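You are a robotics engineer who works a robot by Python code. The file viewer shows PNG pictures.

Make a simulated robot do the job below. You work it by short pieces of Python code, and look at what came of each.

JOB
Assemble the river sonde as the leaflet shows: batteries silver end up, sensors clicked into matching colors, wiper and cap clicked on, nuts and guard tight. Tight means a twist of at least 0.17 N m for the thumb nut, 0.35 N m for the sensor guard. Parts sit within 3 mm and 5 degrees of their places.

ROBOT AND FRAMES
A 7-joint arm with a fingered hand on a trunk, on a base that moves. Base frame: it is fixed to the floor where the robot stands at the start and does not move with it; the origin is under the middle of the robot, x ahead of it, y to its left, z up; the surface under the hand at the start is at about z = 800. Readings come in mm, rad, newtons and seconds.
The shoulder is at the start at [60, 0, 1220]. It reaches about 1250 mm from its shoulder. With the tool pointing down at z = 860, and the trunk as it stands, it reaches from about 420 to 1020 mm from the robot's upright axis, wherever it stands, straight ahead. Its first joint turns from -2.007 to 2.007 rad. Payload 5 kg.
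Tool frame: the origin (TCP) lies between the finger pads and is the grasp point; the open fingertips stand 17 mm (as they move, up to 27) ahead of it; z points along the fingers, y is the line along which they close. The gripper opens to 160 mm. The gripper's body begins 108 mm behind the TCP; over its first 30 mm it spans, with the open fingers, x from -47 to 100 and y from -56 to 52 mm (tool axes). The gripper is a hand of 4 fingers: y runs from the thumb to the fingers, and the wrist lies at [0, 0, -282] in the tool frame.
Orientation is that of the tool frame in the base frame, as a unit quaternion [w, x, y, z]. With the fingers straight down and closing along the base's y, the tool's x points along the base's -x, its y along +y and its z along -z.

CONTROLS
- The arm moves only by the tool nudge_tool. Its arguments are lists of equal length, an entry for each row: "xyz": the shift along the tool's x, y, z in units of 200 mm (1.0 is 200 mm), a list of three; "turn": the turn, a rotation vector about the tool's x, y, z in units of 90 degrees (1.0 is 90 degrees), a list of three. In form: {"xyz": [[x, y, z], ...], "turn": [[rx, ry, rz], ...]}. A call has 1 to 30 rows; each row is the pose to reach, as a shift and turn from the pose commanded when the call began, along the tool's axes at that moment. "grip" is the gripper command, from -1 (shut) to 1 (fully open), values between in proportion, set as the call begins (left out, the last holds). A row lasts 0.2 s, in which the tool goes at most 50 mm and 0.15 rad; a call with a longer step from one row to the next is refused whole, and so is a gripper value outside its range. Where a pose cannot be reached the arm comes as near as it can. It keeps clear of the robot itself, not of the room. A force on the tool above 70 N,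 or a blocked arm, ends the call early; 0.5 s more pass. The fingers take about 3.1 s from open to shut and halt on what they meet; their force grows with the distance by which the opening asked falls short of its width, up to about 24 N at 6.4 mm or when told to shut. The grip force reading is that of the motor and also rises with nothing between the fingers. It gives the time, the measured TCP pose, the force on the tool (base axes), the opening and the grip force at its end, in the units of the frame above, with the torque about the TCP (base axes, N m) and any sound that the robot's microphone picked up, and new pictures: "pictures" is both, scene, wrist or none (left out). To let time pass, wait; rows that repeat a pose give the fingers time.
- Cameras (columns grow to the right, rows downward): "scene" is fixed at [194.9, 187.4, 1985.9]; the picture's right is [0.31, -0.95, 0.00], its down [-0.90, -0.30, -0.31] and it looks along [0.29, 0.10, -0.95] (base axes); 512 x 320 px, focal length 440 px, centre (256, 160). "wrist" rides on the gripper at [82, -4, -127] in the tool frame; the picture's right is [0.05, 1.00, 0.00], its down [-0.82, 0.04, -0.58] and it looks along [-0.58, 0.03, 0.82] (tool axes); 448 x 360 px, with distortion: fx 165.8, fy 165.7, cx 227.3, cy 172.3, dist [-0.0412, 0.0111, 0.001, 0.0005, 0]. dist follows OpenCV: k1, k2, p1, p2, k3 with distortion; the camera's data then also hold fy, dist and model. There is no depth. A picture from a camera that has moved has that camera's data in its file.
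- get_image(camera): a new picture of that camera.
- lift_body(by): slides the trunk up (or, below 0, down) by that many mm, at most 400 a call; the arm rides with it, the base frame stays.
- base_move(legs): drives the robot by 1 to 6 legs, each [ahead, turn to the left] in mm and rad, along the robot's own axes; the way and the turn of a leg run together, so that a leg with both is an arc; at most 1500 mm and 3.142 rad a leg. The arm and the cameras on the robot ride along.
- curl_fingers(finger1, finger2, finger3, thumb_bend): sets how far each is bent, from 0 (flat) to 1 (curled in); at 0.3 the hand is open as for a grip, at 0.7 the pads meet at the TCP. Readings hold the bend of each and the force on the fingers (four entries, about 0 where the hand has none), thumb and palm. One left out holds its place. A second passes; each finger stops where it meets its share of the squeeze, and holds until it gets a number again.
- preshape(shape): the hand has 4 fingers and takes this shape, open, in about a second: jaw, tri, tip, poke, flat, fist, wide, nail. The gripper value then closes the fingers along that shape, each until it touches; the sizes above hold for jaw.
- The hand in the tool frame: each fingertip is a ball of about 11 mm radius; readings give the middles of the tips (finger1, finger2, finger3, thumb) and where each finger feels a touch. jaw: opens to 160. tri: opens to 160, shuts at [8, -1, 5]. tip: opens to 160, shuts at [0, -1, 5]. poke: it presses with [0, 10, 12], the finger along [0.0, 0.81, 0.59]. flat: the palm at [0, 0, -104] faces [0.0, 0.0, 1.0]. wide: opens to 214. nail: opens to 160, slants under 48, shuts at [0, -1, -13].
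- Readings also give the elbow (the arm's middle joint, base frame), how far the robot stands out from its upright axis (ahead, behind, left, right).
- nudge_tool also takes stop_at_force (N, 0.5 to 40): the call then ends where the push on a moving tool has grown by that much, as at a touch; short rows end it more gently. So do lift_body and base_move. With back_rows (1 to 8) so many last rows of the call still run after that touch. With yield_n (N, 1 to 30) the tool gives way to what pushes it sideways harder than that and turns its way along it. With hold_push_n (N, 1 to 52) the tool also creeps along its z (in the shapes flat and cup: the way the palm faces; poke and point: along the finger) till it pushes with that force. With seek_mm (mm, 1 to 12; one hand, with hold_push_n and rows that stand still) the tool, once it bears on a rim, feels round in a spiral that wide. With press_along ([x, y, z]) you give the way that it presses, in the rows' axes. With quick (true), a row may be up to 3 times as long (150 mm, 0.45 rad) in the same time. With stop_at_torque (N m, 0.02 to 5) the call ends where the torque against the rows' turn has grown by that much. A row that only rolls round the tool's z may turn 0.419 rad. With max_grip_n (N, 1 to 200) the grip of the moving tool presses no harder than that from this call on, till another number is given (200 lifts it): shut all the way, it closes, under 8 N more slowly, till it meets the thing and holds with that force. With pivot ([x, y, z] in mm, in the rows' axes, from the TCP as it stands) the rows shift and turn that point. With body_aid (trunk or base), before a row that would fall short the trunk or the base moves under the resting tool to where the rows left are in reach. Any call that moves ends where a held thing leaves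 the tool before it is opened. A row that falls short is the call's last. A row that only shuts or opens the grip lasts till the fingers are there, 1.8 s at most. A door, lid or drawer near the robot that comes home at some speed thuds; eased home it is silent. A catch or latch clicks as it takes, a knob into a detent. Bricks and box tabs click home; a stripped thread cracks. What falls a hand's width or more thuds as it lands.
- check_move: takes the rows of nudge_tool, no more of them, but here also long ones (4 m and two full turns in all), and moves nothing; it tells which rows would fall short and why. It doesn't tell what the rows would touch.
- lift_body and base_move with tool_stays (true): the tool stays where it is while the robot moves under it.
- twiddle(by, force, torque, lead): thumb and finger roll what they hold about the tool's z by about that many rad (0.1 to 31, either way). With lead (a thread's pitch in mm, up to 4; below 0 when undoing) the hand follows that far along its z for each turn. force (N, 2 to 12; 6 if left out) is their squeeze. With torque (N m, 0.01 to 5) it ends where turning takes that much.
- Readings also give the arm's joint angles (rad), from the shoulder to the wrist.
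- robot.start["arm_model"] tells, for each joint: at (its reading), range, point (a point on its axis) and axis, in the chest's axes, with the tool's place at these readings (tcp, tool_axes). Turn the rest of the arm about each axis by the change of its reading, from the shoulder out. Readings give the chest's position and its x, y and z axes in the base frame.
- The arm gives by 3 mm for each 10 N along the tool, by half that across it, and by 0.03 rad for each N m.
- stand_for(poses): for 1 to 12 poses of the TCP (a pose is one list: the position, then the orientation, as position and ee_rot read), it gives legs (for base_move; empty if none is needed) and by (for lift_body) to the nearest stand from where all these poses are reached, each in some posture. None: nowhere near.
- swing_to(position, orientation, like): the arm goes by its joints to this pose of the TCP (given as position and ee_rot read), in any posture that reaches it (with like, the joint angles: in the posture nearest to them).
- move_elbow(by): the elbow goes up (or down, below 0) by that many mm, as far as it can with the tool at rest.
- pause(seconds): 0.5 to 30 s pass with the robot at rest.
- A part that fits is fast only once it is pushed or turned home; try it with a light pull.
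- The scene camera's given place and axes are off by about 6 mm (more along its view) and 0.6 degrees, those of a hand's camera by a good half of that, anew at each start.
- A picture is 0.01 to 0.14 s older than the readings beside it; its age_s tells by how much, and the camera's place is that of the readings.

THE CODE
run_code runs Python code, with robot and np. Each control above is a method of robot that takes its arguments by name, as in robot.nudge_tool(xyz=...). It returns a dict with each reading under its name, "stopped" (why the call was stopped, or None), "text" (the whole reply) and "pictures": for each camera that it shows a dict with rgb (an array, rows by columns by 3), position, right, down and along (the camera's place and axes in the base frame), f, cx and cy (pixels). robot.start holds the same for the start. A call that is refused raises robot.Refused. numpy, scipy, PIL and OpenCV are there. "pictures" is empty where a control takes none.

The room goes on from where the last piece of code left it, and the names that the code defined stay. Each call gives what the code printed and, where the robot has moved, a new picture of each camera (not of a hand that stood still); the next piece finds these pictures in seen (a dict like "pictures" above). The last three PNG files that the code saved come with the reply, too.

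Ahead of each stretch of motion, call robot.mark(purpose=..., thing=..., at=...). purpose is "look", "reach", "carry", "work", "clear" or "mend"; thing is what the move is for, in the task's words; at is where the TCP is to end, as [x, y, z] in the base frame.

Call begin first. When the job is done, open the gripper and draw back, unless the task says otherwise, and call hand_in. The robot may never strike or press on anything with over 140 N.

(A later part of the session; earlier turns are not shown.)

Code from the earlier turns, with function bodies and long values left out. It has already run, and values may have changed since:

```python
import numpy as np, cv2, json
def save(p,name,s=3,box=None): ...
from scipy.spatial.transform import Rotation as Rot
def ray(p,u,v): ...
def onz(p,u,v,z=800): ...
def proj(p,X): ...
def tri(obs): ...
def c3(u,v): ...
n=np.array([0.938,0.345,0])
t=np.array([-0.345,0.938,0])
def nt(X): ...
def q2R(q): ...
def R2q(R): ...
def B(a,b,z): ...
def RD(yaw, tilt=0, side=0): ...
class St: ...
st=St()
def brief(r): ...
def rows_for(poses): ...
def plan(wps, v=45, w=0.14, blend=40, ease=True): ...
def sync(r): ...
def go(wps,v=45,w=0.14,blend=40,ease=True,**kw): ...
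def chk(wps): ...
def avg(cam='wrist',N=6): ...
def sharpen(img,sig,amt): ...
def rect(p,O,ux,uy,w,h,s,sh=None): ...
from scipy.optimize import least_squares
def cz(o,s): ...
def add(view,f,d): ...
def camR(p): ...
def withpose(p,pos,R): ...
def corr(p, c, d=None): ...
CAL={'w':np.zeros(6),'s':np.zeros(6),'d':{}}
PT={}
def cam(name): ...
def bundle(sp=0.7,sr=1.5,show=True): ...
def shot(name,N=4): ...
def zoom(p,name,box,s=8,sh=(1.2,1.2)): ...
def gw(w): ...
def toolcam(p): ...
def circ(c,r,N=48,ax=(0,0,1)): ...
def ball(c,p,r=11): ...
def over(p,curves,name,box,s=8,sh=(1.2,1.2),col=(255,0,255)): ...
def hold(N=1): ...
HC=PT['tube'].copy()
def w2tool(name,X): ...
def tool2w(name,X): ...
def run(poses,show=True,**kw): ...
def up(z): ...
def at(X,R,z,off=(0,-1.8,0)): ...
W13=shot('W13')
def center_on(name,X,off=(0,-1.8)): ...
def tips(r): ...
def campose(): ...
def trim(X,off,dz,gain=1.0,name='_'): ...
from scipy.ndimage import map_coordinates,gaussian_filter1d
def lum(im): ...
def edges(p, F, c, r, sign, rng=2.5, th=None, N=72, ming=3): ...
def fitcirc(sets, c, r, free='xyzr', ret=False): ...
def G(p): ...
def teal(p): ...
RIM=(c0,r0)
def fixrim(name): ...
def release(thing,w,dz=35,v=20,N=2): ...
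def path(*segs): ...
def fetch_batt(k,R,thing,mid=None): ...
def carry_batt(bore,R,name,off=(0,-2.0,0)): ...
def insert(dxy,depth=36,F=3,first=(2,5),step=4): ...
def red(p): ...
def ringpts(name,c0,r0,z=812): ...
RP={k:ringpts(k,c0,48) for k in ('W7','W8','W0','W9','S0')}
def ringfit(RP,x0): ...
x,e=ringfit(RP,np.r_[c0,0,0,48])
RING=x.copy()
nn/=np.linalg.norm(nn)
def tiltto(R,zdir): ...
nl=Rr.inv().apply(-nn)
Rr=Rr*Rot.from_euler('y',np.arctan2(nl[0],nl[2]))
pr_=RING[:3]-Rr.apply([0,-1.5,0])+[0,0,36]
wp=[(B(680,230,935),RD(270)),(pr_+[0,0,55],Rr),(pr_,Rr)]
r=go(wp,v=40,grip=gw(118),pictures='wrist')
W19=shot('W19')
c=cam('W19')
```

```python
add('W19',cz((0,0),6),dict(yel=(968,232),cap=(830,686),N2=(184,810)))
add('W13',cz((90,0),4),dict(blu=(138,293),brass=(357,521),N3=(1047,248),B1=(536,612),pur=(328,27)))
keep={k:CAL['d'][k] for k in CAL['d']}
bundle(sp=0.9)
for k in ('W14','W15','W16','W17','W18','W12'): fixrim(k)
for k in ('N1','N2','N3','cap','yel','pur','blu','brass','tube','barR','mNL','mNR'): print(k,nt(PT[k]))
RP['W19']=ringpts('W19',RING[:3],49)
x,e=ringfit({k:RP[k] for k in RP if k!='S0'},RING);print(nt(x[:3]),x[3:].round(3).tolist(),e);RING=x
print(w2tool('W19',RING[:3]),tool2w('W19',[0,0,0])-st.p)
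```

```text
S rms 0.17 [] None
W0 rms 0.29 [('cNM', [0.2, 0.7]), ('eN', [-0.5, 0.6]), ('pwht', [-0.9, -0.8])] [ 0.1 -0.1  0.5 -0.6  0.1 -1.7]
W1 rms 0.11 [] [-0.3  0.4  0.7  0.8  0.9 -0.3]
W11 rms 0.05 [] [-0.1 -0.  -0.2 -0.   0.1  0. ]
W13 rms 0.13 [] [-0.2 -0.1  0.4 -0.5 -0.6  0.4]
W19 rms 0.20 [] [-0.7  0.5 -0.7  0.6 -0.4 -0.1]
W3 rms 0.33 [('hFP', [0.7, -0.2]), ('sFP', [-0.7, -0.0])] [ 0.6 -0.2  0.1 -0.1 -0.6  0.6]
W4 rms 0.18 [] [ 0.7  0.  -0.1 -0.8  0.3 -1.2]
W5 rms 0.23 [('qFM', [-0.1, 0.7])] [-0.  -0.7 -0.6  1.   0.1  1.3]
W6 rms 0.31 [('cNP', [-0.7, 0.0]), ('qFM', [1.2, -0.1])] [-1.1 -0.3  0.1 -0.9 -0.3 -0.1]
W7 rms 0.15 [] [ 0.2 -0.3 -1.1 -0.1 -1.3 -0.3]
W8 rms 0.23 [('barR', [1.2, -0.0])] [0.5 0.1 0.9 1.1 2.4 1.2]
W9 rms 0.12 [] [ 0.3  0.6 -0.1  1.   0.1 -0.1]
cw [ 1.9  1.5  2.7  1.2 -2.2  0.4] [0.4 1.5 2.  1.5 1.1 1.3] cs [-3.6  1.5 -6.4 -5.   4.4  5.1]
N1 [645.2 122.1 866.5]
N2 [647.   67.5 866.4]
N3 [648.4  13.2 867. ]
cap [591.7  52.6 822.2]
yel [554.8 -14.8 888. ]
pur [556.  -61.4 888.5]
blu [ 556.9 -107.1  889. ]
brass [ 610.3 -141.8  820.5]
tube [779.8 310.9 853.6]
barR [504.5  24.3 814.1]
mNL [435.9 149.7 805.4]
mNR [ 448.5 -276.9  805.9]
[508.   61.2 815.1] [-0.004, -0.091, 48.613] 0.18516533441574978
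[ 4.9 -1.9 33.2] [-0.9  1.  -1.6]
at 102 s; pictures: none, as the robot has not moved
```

```python
pg=RING[:3]-Rr.apply([0,-1.2,0]);pg[2]=826
robot.mark(purpose='reach',thing='O-ring',at=[pg[0],pg[1],822])
go([(pg,Rr)],v=12,grip=gw(112))
r=run([(pg-[0,0,z],Rr) for z in (1.5,3,4,5,6,7)],stop_at_force=2,pictures='wrist');tips(r)
print(st.p)
save(r['pictures']['wrist'],'w.png',6,(110,80,340,240))
```

```text
t 103.5 pos [454.1, 232.7, 826.9] yaw -55.3 z [-0.042, 0.067, -0.997] F [0.4, -0.8, -0.2] T [-0.02, -0.02, -0.02] w 112.3 g 0.0 stop None
t 104.4 pos [454.9, 235.8, 826.4] yaw -55.3 z [-0.043, 0.065, -0.997] F [0.6, 0.4, 1.1] T [0.02, 0.03, 0.01] w 113.4 g 0.0 stop stopped in row 2: the force on the tool changed by as much as was asked; the commanded pose now lies on the row's line, as far along as the tool got
tips [[30.0, 125.0, -15.0], [-0.2, 67.2, 6.7], [-30.8, 118.2, -8.0], [-0.5, -68.0, 4.2]] touch None ff [0.1, 0.3, 0.0, 0.0, 0.0, 0.1]
[454.9 232.2 826.4]
at 104 s; pictures: scene, wrist, w.png
```

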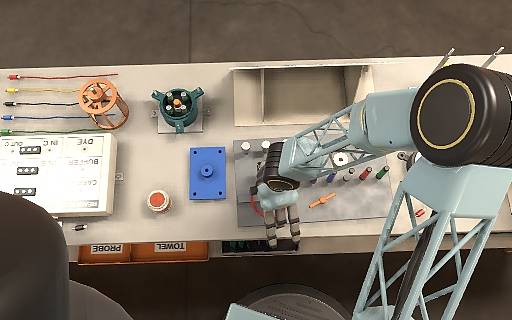

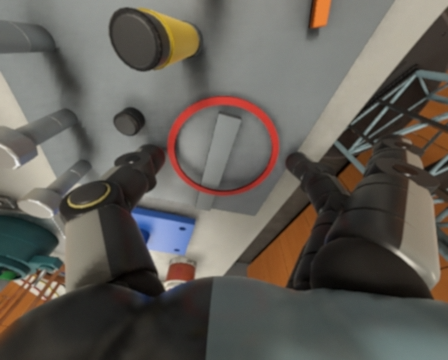

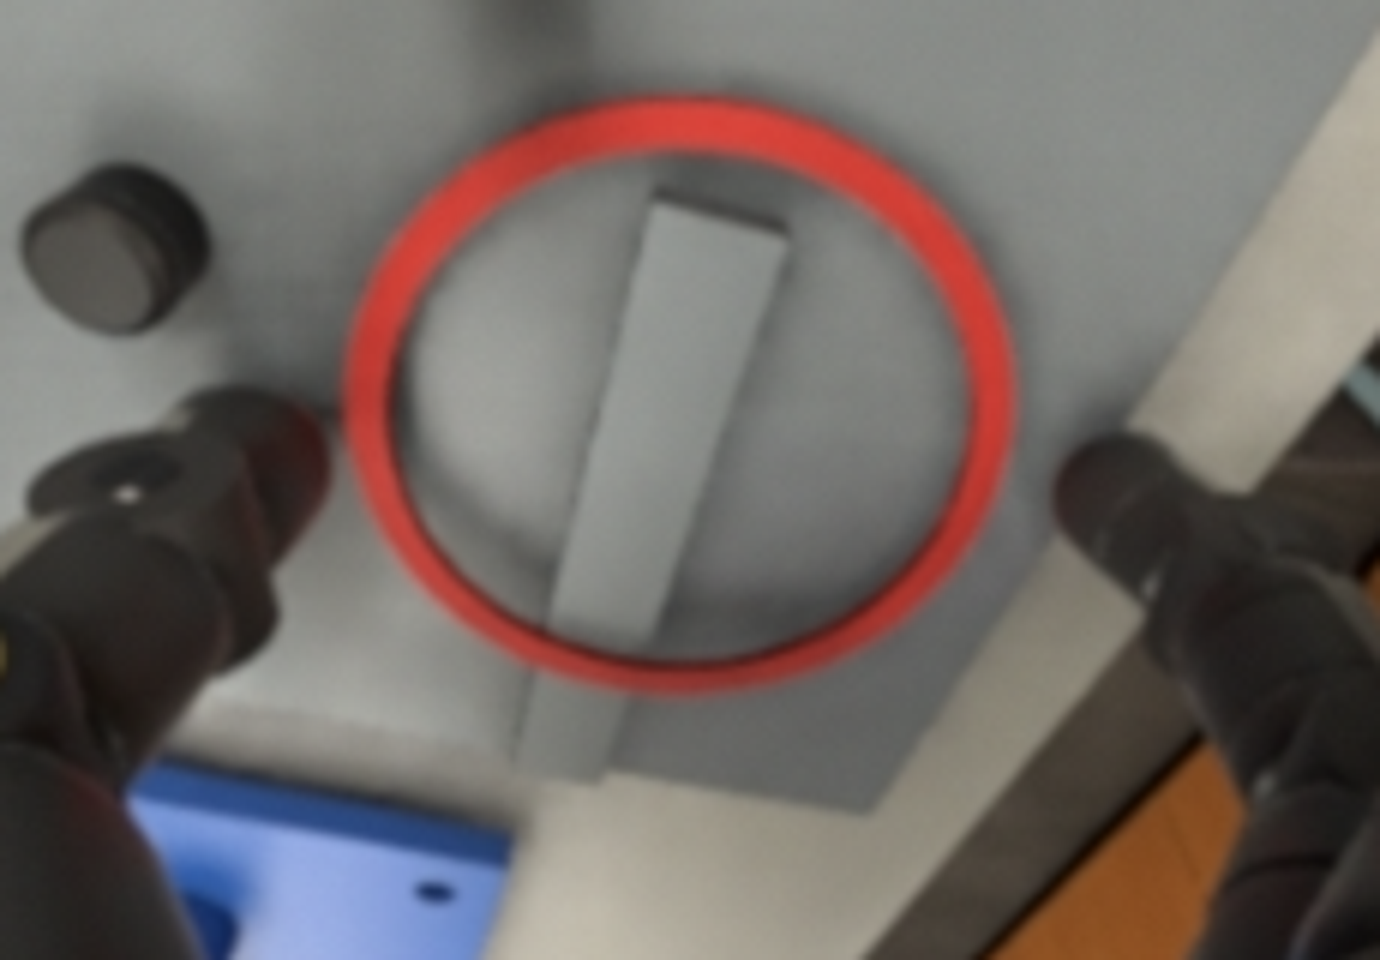

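```python
def ring_in_tool(W,x0):
    tc=toolcam(W);F=red(W);x=np.array(x0,float)
    for it in range(3):
        nn=np.array([x[3],x[4],1]);nn/=np.linalg.norm(nn);a=np.cross([0,1,0],nn);a/=np.linalg.norm(a);b=np.cross(nn,a);pts=[]
        for th in np.radians(np.arange(0,360,8)):
            e=np.cos(th)*a+np.sin(th)*b;rs=np.arange(48.6-12,48.6+12,.2)
            uv=proj(tc,x[:3]+np.outer(rs,e));pr=map_coordinates(F,[uv[:,1],uv[:,0]],order=1)
            if pr.max()<60: continue
            i=np.where(pr>(pr.max()+np.percentile(pr,10))/2)[0]
            if i[0]==0 or i[-1]==len(rs)-1 or (i[-1]-i[0])*.2<4.5: continue
            pts.append(uv[[i[0],i[-1]]].mean(0))
        D=np.array([ray(tc,u,v)[1] for u,v in pts]);o=tc['position']
        def f(x):
            nn=np.array([x[3],x[4],1]);nn/=np.linalg.norm(nn)
            return np.linalg.norm(o+D*(((x[:3]-o)@nn)/(D@nn))[:,None]-x[:3],axis=1)-48.6
        s=least_squares(f,x,loss='cauchy',f_scale=.3);x=s.x
    return x,np.median(np.abs(s.fun)),len(pts)
W20=shot('W20')
x,e,N=ring_in_tool(W19,[4.9,-1.9,33,0,0]);print(x.round(3).tolist(),e,N)
x,e,N=ring_in_tool(W20,[1,-1,12,0,0]);print(x.round(3).tolist(),e,N)
print(tool2w('W20',[0,0,0]),w2tool('W20',RING[:3]))
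tc=toolcam(W20);over(tc,[ball(c,tc) for c in st.r['fingertips']]+[circ(x[:3],48.6,ax=[x[3],x[4],1])],'a.png',(110,80,340,240),6)
```

```text
[4.775, -1.984, 34.226, 0.004, -0.028] 0.017714615302288905 45
[2.597, -2.516, 11.21, 0.003, -0.03] 0.04356465104713436 45
[453.  232.5 826.8] [ 2.2 -2.6 11.5]
at 104 s; pictures: a.png
```

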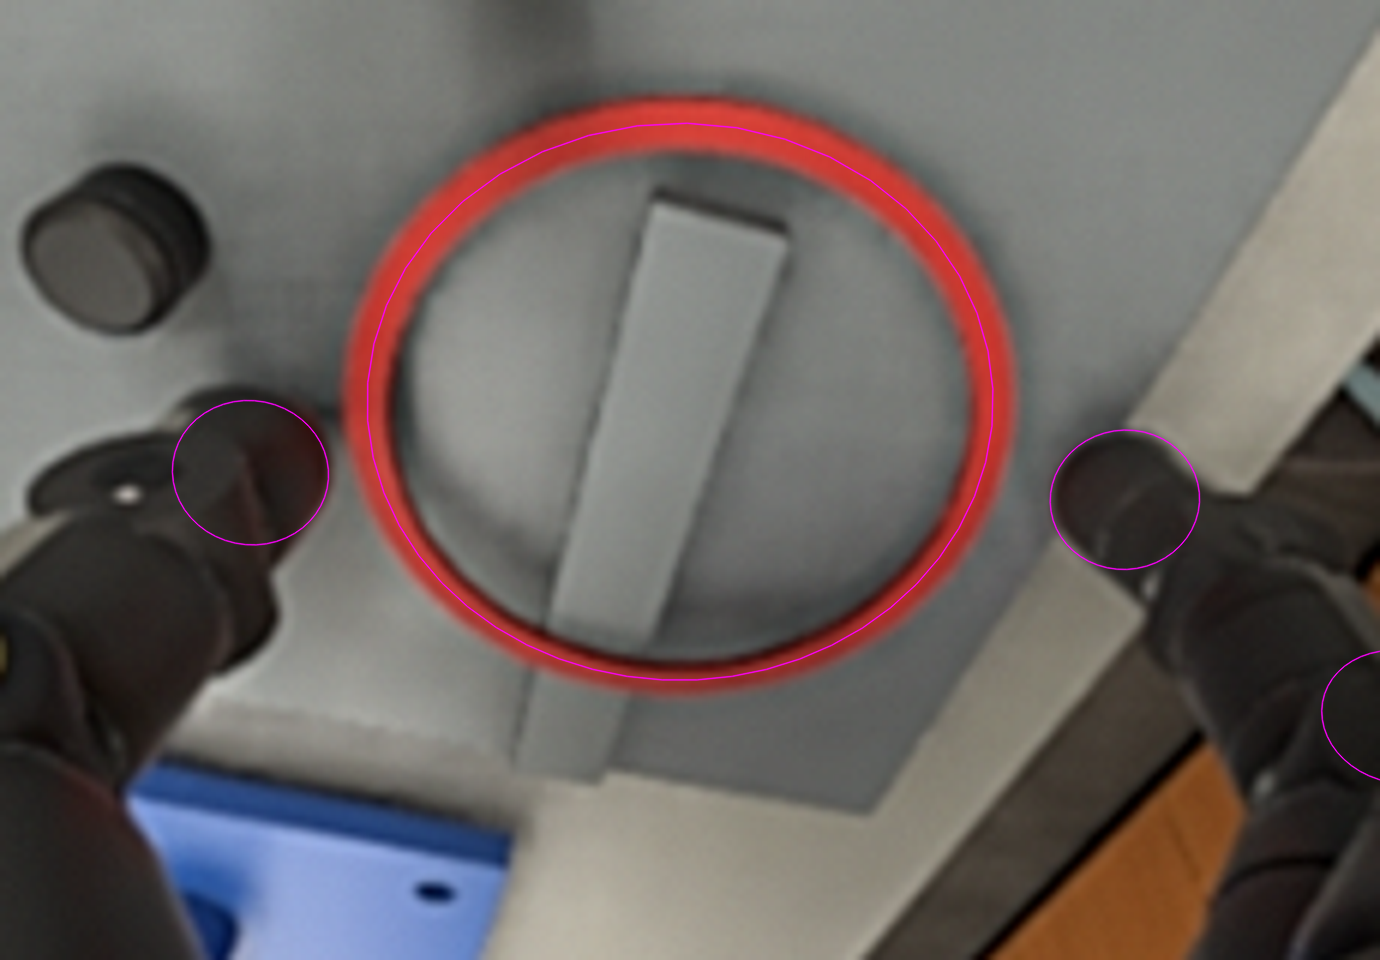

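```python
p=st.p+Rr.apply([2.0,-0.8,0]);p[2]=st.p[2]
r=run([(p-[0,0,z],Rr) for z in (1,2.2,3.4,4.4,5.2)],stop_at_force=4,pictures='wrist');tips(r);print(st.p)
W21=shot('W21');x,e,N=ring_in_tool(W21,[1,-1,8,0,0]);print(x.round(3).tolist(),e,N)
```

```text
t 105.6 pos [456.7, 231.2, 825.6] yaw -55.3 z [-0.048, 0.059, -0.997] F [0.2, 0.1, 0.3] T [-0.04, 0.03, -0.02] w 112.3 g 0.1 stop stopped in row 3: the force on the tool changed by as much as was asked; the commanded pose now lies on the row's line, as far along as the tool got
tips [[30.0, 125.0, -15.0], [0.0, 66.0, 5.7], [-30.1, 124.6, -15.0], [0.1, -68.8, 3.7]] touch [None, [5.9, 70.5, 17.1], None, None] ff [0.0, 0.8, 0.0, 0.1, 0.0, 0.1]
[456.7 231.  825.6]
[0.042, -2.213, 10.801, -0.0, -0.035] 0.04570700154074814 45
at 106 s; pictures: scene, wrist
```

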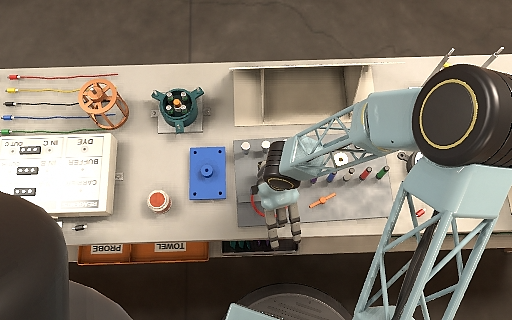

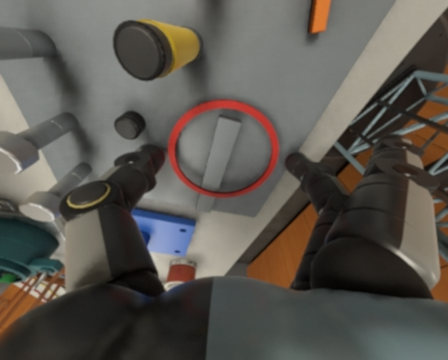

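```python
r=run(hold(1),grip=-1,max_grip_n=6,pictures='wrist');tips(r)
W22=shot('W22');x,e,N=ring_in_tool(W22,[1,-1,8,0,0]);print(x.round(3).tolist(),e,N)
save(W22,'w.png',6,(110,80,340,240))
```

```text
t 106.5 pos [456.0, 232.2, 826.3] yaw -55.3 z [-0.046, 0.063, -0.997] F [-1.2, -0.4, 2.0] T [-0.09, 0.04, -0.02] w 98.8 g 0.0 stop None
tips [[30.0, 125.0, -15.0], [-0.3, 57.9, 6.3], [-30.1, 124.6, -15.0], [0.0, -63.9, 3.9]] touch [None, [3.8, 58.3, 17.3], None, [1.5, -52.7, 9.7]] ff [0.0, 1.6, 0.1, 0.1, 0.3, 0.1]
[-0.123, -1.268, 11.026, 0.0, -0.034] 0.029428239759987207 45
at 106 s; pictures: scene, wrist, w.png
```

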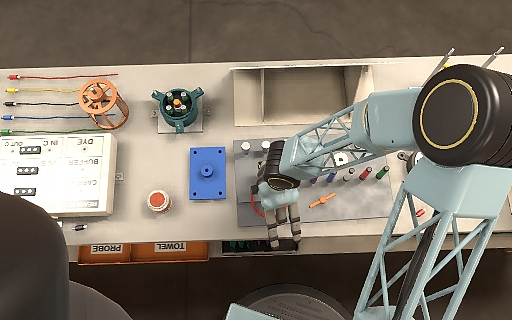

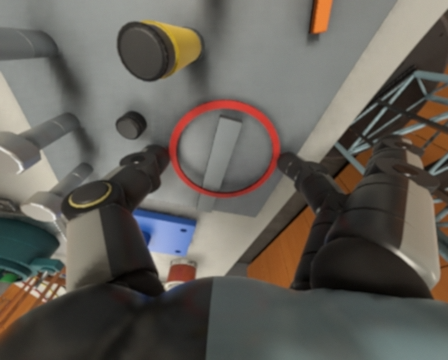

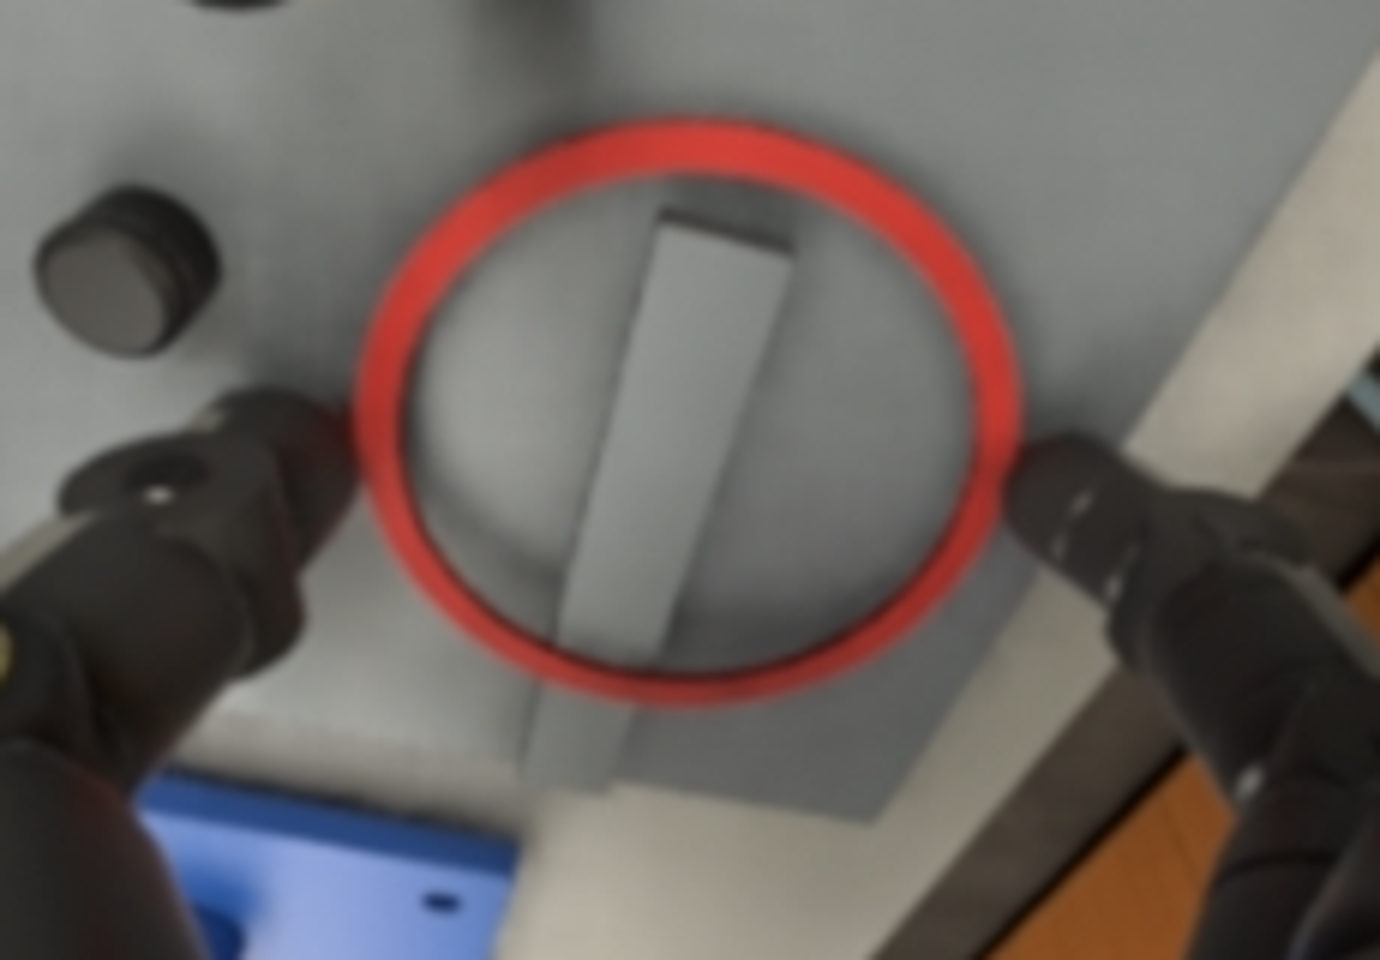

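```python
r=run(hold(3));tips(r)
```

```text
t 107.6 pos [457.2, 231.4, 826.6] yaw -55.2 z [-0.047, 0.061, -0.997] F [0.6, 0.1, 4.4] T [-0.02, 0.03, -0.01] w 91.8 g 5.2 stop None
tips [[29.4, 111.2, -3.2], [-0.4, 53.7, 6.3], [-29.8, 110.1, -3.8], [-0.1, -61.1, 4.1]] touch [None, [0.1, 52.6, 14.2], None, [1.4, -51.5, 9.6]] ff [0.0, 3.4, 0.1, 0.1, 4.5, 0.0]
at 108 s; pictures: scene, wrist
```

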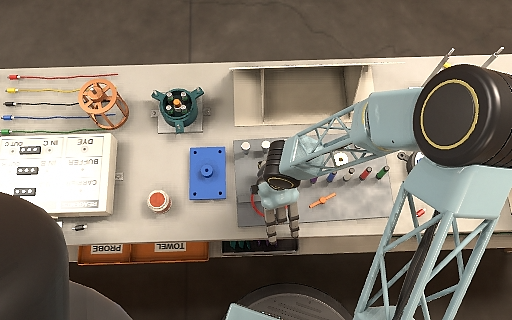

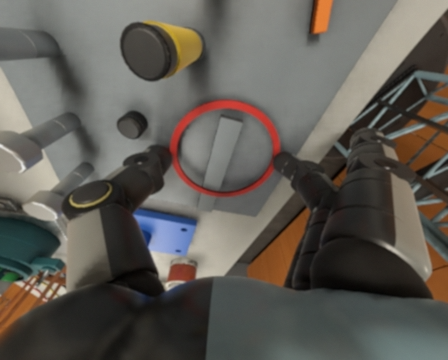

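```python
W23=shot('W23');x,e,N=ring_in_tool(W23,[1,-1,8,0,0]);print(x.round(3).tolist(),e,N)
tc=toolcam(W23);over(tc,[ball(c,tc) for c in st.r['fingertips']]+[circ(x[:3],51.6,ax=[x[3],x[4],1])],'a.png',(130,90,330,210),7)
zoom(W23,'b.png',(250,125,330,205),12)
```

```text
[-0.118, -0.569, 11.69, 0.008, -0.058] 0.04448318163246512 43
at 108 s; pictures: a.png, b.png
```

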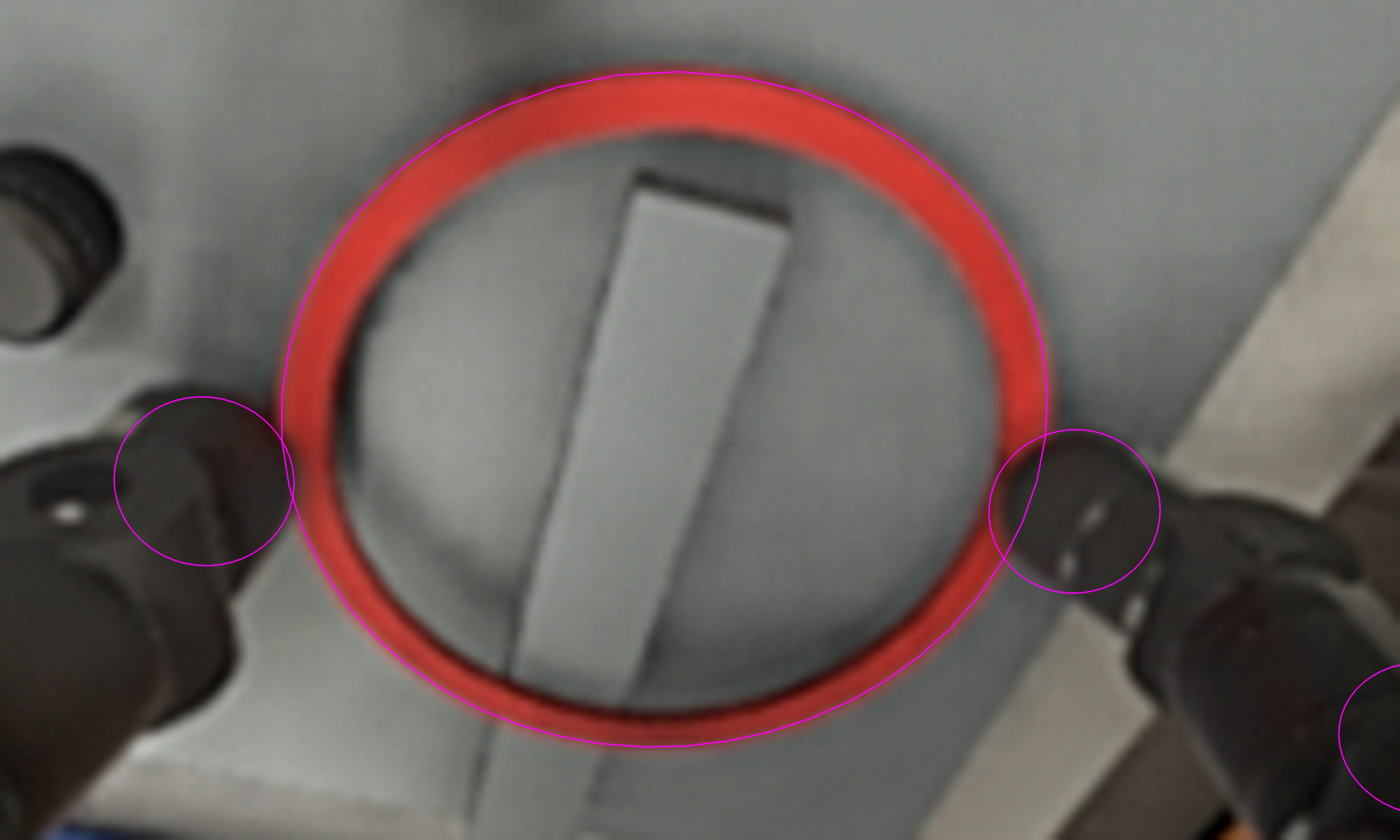

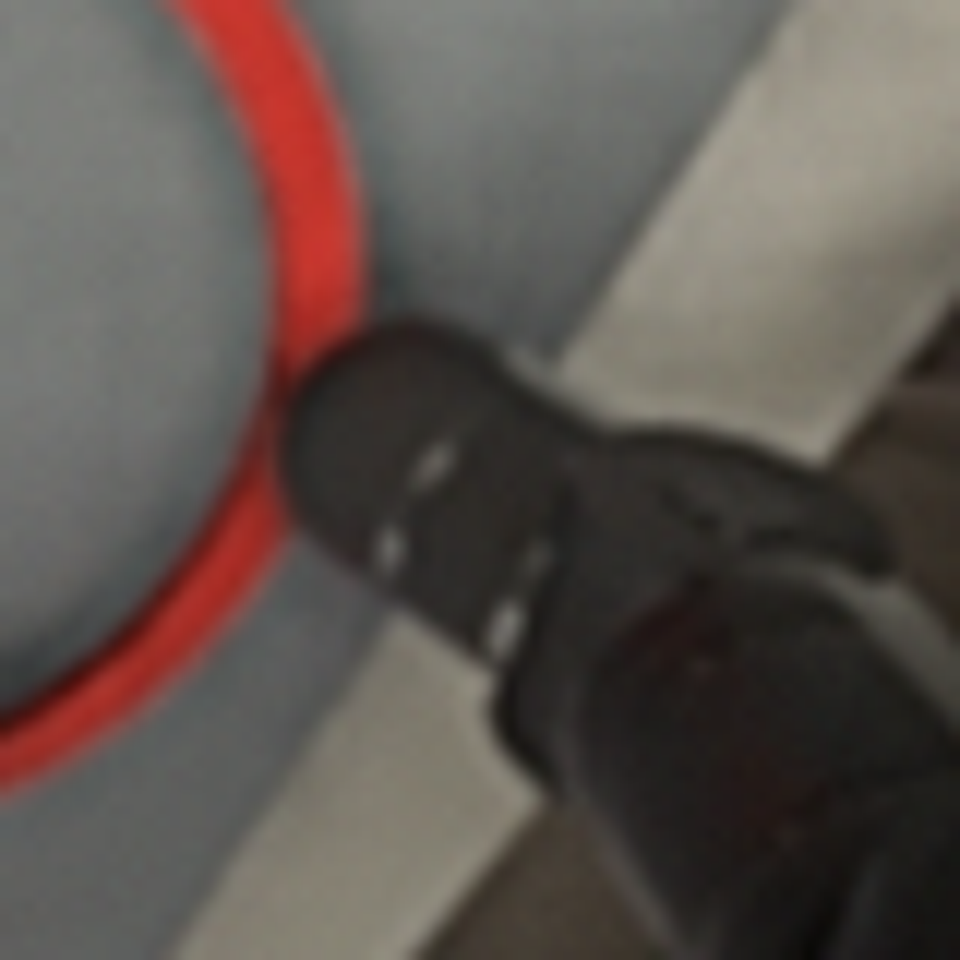

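```python
p0=st.p.copy();p0[2]=826.6
p1=p0-26*n-19*t
robot.mark(purpose='mend',thing='O-ring',at=p1.tolist())
r=run([(p0,Rr)]*2+plan([(p1,Rr)],v=4),grip=gw(103),pictures='wrist');tips(r)
W24=shot('W24');x,e,N=ring_in_tool(W24,[1,-1,10,0,0]);print(x.round(3).tolist(),e,N)
cw=tool2w('W24',x[:3]);nw=camR(cam('W24')).apply(camR(toolcam(W24)).inv().apply([x[3],x[4],1]));print(nt(cw),nt(-nw).round(3).tolist())
tc=toolcam(W24);over(tc,[ball(c,tc) for c in st.r['fingertips']]+[circ(x[:3],51.6,ax=[x[3],x[4],1])],'a.png',(120,70,340,220),7)
```

```text
t 110.3 pos [439.9, 207.0, 828.8] yaw -55.2 z [-0.046, 0.063, -0.997] F [0.1, -0.6, 0.5] T [-0.01, -0.01, -0.02] w 103.5 g 0.0 stop None
tips [[30.2, 124.2, -14.5], [-0.1, 61.9, 5.7], [-29.7, 124.7, -14.7], [0.1, -64.1, 3.3]] touch [None, None, None, [-1.0, -62.7, 16.3]] ff [0.0, 0.0, 0.0, 0.1, 0.4, 0.0]
[-12.278, -15.509, 9.27, -0.045, 0.129] 0.052059576632451865 41
[494.7  58.6 819.3] [0.159, -0.088, 0.993]
at 110 s; pictures: scene, wrist, a.png
```

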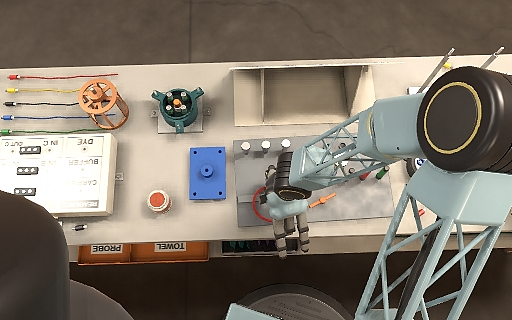

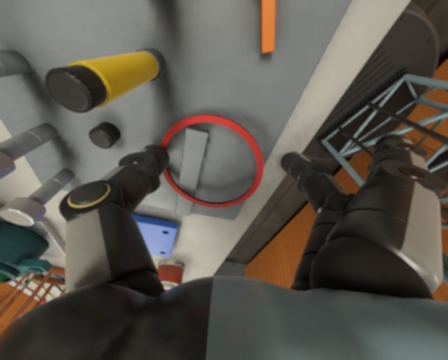

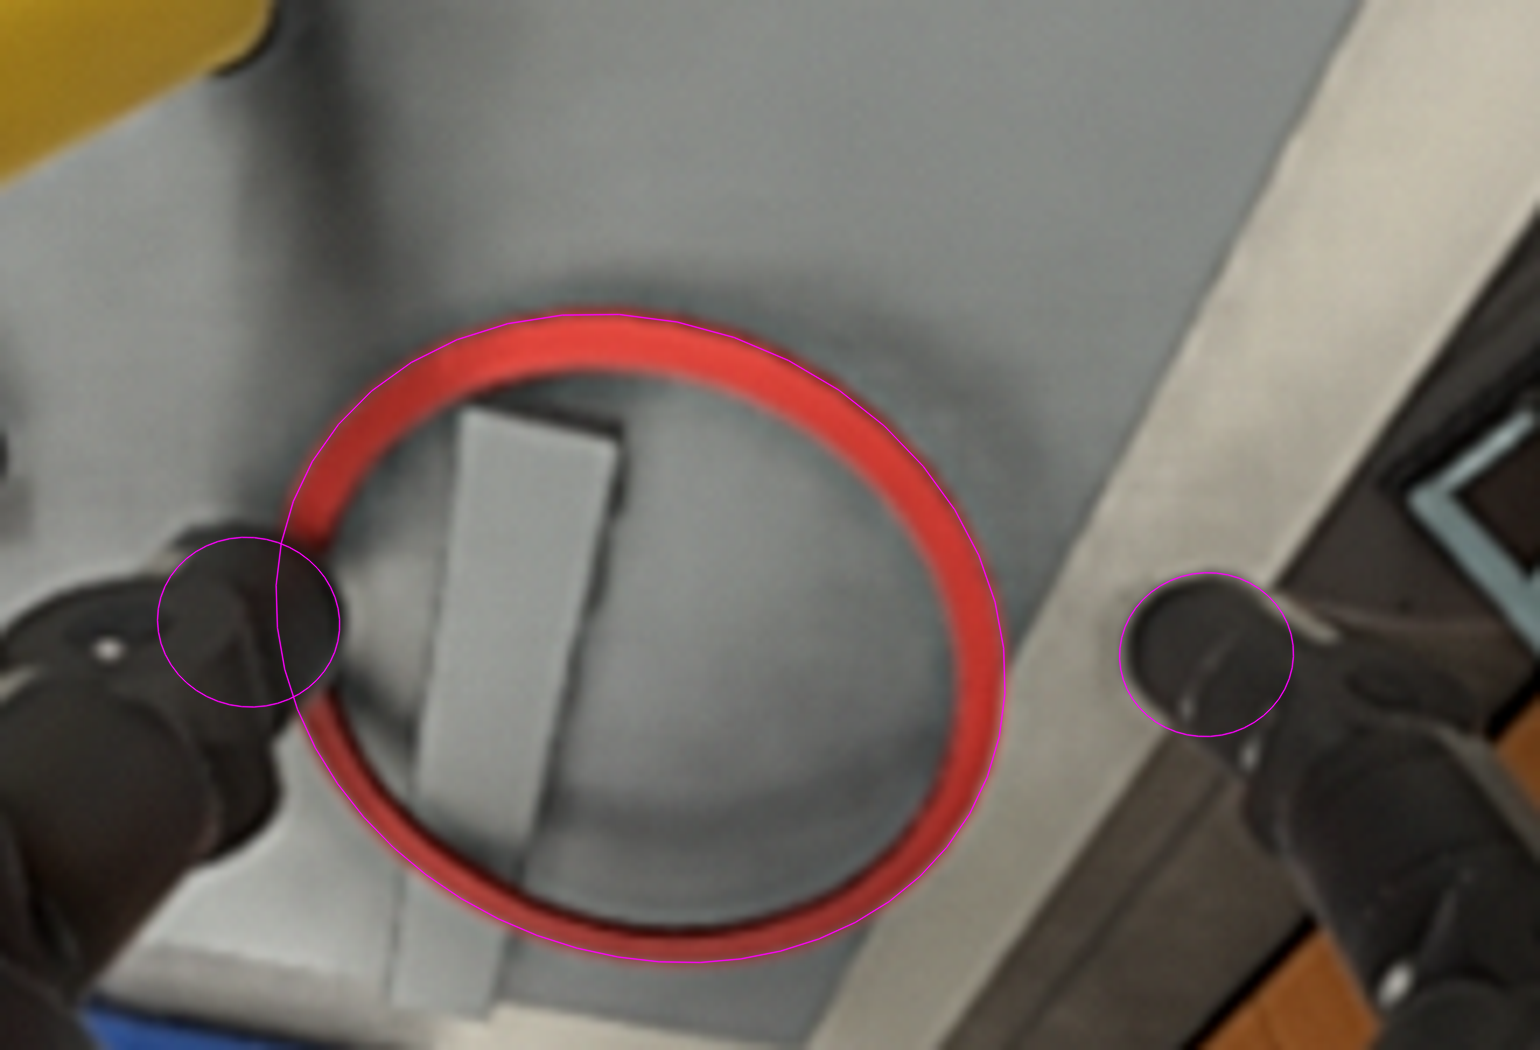

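```python
Rr2=RD(298)*Rot.from_euler('y',np.arctan2(nl[0],nl[2]))
p2=np.r_[cw[:2],836]-Rr2.apply([-1.5,-1.2,0])*[1,1,0]
robot.mark(purpose='mend',thing='O-ring',at=p2.tolist())
r=go([(st.p+[0,0,9],Rr),(p2,Rr2)],v=7,blend=4,grip=gw(113),pictures='wrist');tips(r)
def ringlook(name,x0):
    W=shot(name);x,e,N=ring_in_tool(W,x0);print('tool',x.round(3).tolist(),e,N)
    cw=tool2w(name,x[:3]);nw=-camR(cam(name)).apply(camR(toolcam(W)).inv().apply([x[3],x[4],1]));print('world',nt(cw),nt(nw).round(3).tolist(),'tcp',tool2w(name,[0,0,0])-st.p)
    tc=toolcam(W);over(tc,[ball(c,tc) for c in st.r['fingertips']]+[circ(x[:3],51.6,ax=[x[3],x[4],1])],'a.png',(120,70,340,220),6)
    return x,cw,nw
x,cw,nw=ringlook('W25',[0,-1,21,0,0])
```

```text
t 111.9 pos [444.2, 225.9, 836.9] yaw -62.3 z [-0.04, 0.066, -0.997] F [0.1, 0.6, 0.7] T [-0.02, 0.02, -0.01] w 112.5 g 0.1 stop None
tips [[30.2, 124.2, -14.5], [-0.4, 67.3, 5.3], [-29.7, 124.7, -14.7], [0.3, -68.8, 4.4]] touch None ff [0.0, 0.0, 0.1, 0.0, 0.1, 0.0]
tool [1.408, -0.471, 21.89, 0.009, -0.052] 0.03452045802044523 45
world [494.1  58.1 815.8] [-0.04, -0.074, 0.998] tcp [-0.3  0.8  1.8]
at 112 s; pictures: scene, wrist, a.png
```

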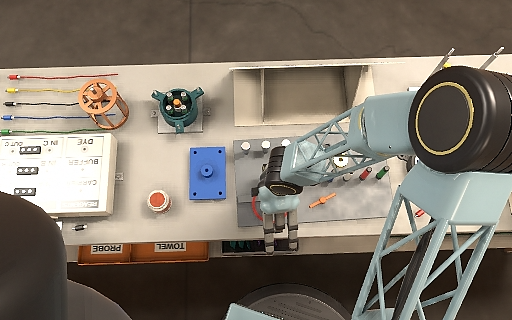

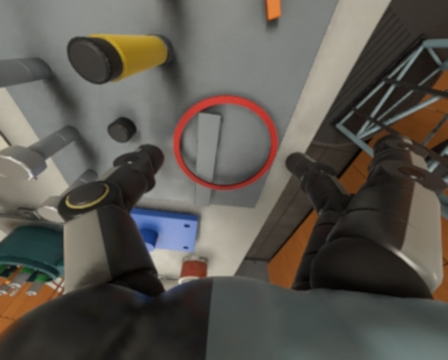

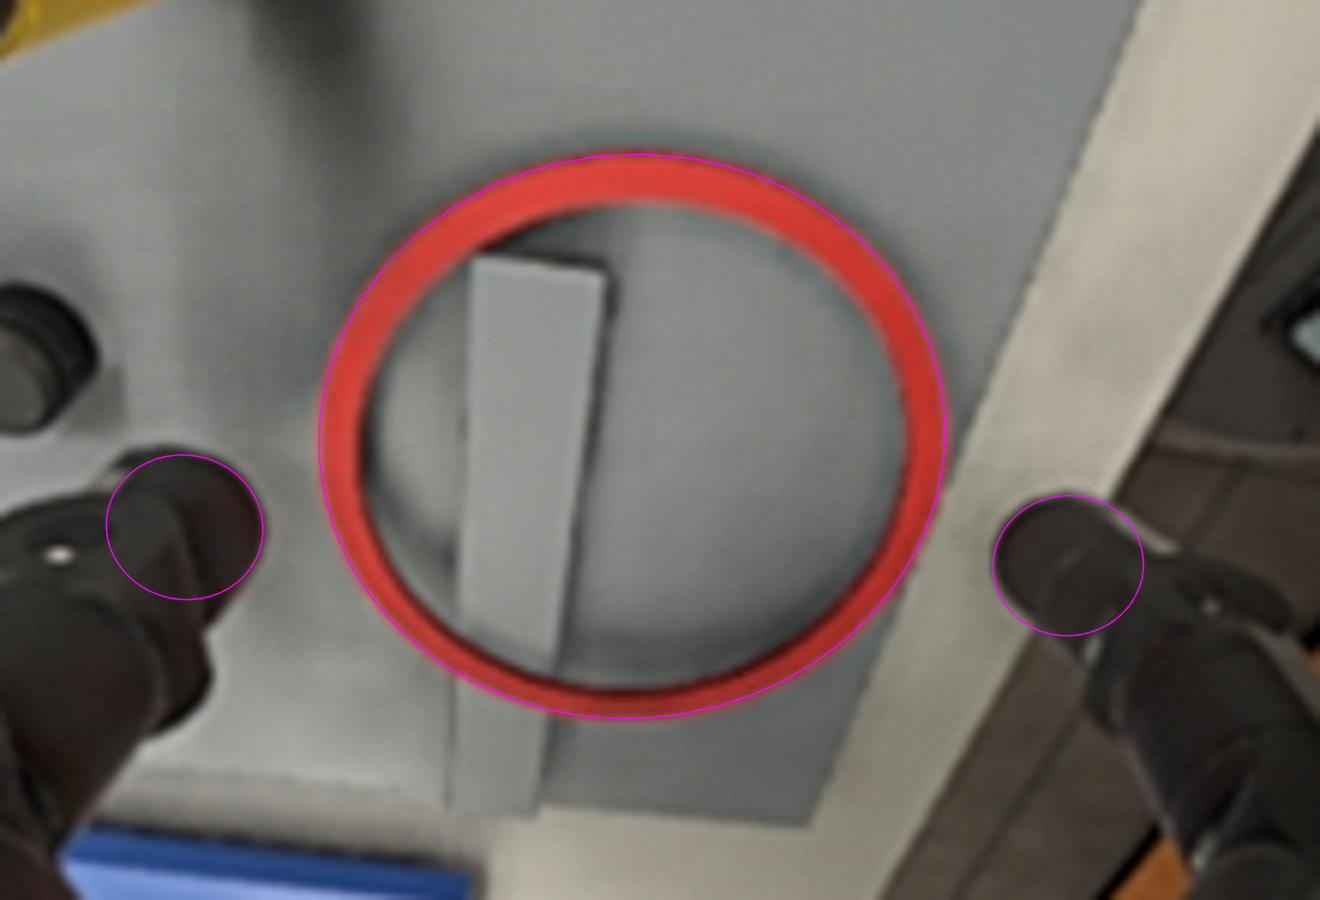

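```python
Rr3=RD(286)*Rot.from_euler('y',-3,degrees=True)
pg=cw-Rr3.apply([0,-1.0,8]);pg[2]=828
robot.mark(purpose='reach',thing='O-ring',at=[pg[0],pg[1],824])
go([(pg,Rr3)],v=5,w=.09,grip=gw(109),show=False)
r=run([(pg-[0,0,z],Rr3) for z in (1.2,2.2,3.0,3.6)],pictures='wrist');tips(r)
x,cw2,nw2=ringlook('W26',[0,-1,9,0,0])
```

```text
t 114.3 pos [442.8, 225.7, 825.3] yaw -73.9 z [-0.015, 0.054, -0.998] F [-0.5, 0.1, 0.2] T [0.03, -0.05, 0.0] w 108.8 g 0.1 stop None
tips [[30.2, 122.3, -13.1], [0.6, 63.8, 7.1], [-29.7, 124.7, -14.7], [-0.4, -67.4, 4.0]] touch [None, None, None, [8.0, -76.6, 16.8]] ff [0.1, 0.0, 0.1, 0.0, 0.3, 0.0]
tool [0.93, -1.274, 9.995, -0.023, -0.034] 0.04478747048767673 45
world [493.3  58.9 815.5] [-0.04, -0.076, 0.997] tcp [-1.6  1.1  1.1]
at 114 s; pictures: scene, wrist, a.png
```

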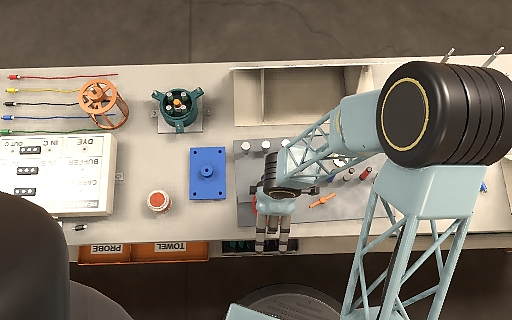

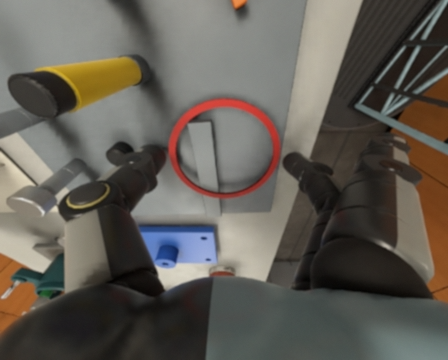

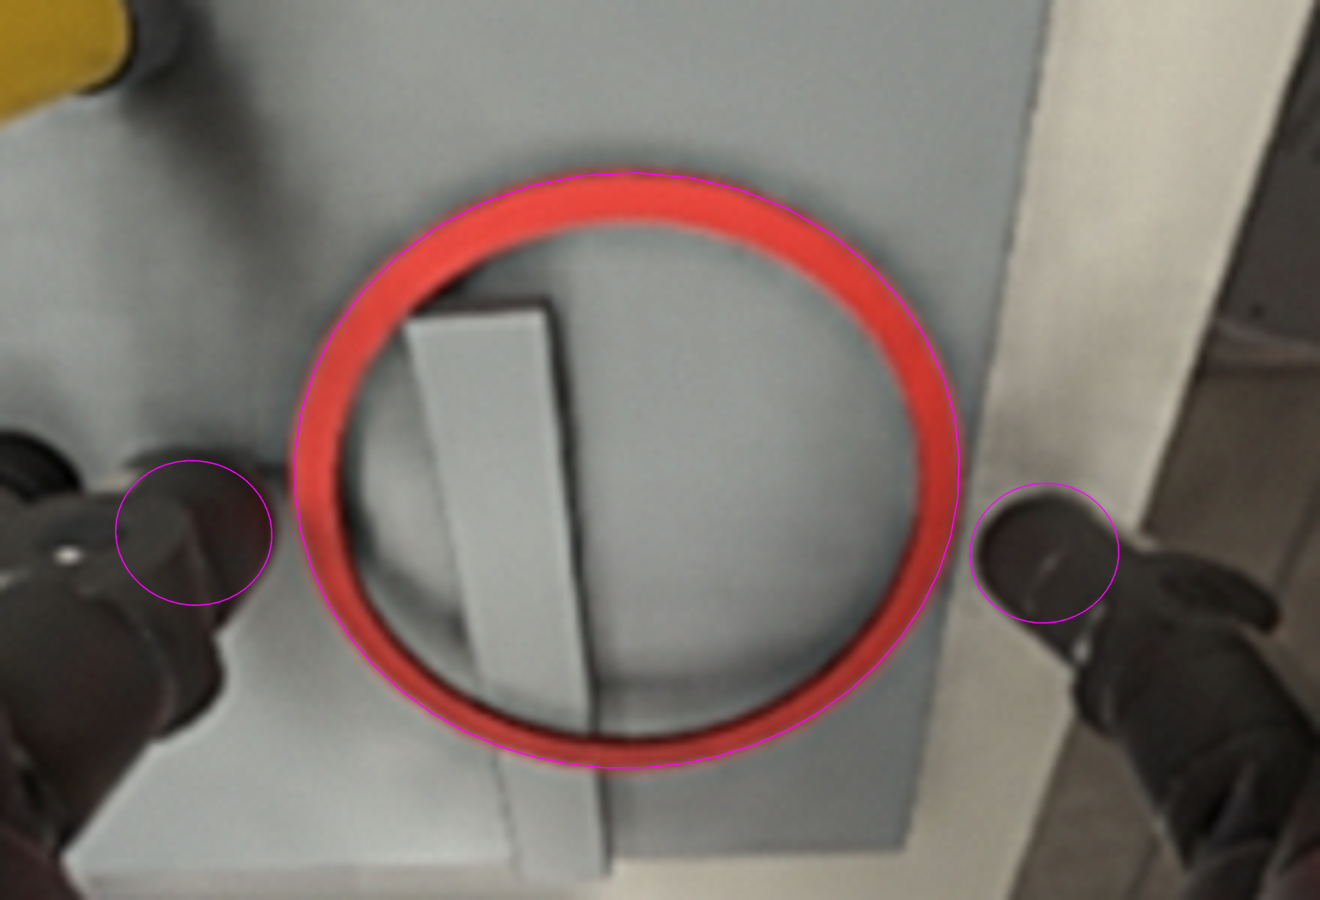

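```python
nail=np.array([8.0,-76.6,16.8]);zn=(st.p+st.R.apply(nail))[2]
Rr4=RD(286)*Rot.from_euler('y',-1,degrees=True)*Rot.from_euler('x',1.5,degrees=True)
cen=st.p+st.R.apply([0.6,0,9]);p=cen-Rr4.apply([0,0,9]);p[2]+=zn-0.3-(p+Rr4.apply(nail))[2];print(p-st.p)
r=go([(p,Rr4)],v=2,w=.025,ease=False);tips(r)
r=run(hold(5),grip=-1,max_grip_n=4,pictures='wrist');tips(r)
x,cw2,nw2=ringlook('W27',[0,-1,9,0,0])
```

```text
[-0.1 -0.3 -2.6]
t 115.1 pos [442.8, 225.4, 825.3] yaw -74.0 z [0.021, 0.022, -1.0] F [-0.1, 0.4, -0.8] T [0.04, 0.03, -0.01] w 108.8 g 0.0 stop None
tips [[30.2, 122.3, -13.1], [0.6, 63.8, 7.1], [-29.7, 124.7, -14.7], [-0.4, -67.7, 3.2]] touch None ff [0.0, 0.1, 0.1, 0.0, 0.0, 0.0]
t 117.1 pos [442.4, 225.4, 825.7] yaw -73.9 z [0.021, 0.022, -1.0] F [-0.9, 0.2, 1.0] T [-0.04, 0.02, 0.01] w 96.7 g 4.1 stop None
tips [[30.0, 114.2, -5.7], [0.6, 58.3, 6.2], [-29.4, 109.2, -2.8], [-0.3, -62.4, 4.0]] touch [None, [-0.5, 50.1, 9.4], None, [-0.1, -53.0, 9.2]] ff [0.0, 3.9, 0.0, 0.1, 2.8, 0.0]
tool [0.149, -1.652, 8.814, -0.071, 0.003] 0.07012829626343375 45
world [494.3  58.7 814.1] [-0.029, -0.085, 0.998] tcp [-0.8  1.1  1. ]
at 117 s; pictures: scene, wrist, a.png
```

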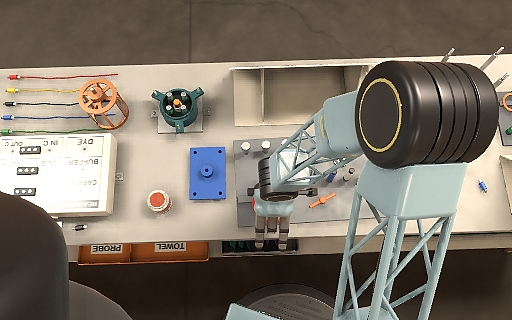

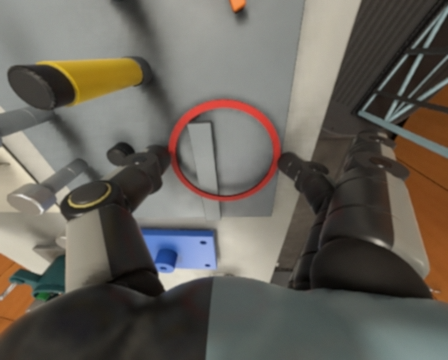

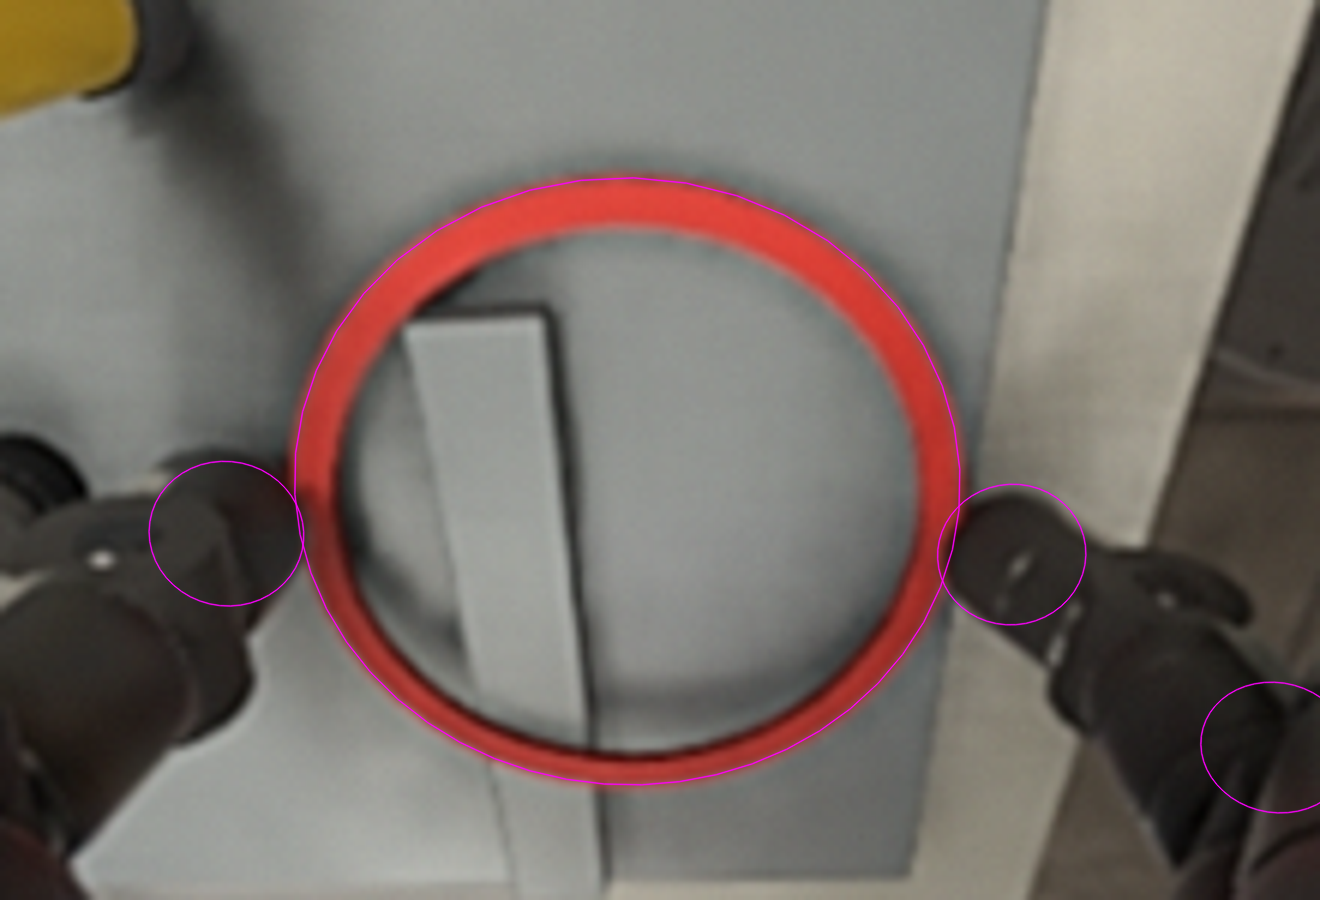

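```python
robot.mark(purpose='carry',thing='O-ring',at=[HC[0],HC[1],868])
r=go([(st.p+[0,0,20],None)],v=6,pictures='wrist');tips(r)
x,cw2,nw2=ringlook('W28',[0,-1,9,0,0])
```

```text
t 118.4 pos [443.9, 226.9, 835.6] yaw -73.9 z [0.021, 0.022, -1.0] F [0.9, 0.0, 0.0] T [0.02, -0.01, 0.01] w 79.0 g 0.0 stop stopped in row 5: the held thing left the tool; the commanded pose is now the measured one
tips [[29.7, 122.9, -13.0], [0.1, 45.8, 6.3], [-30.1, 123.6, -14.5], [0.3, -56.5, 4.1]] touch None ff [0.0, 0.0, 0.1, 0.1, 0.0, 0.0]
tool [0.676, -5.415, 20.627, -0.063, -0.002] 0.02986387230448173 36
world [499.   56.7 814.9] [-0.034, -0.077, 0.998] tcp [-0.7 -2.6 -0.2]
at 121 s; pictures: scene, wrist, a.png
```

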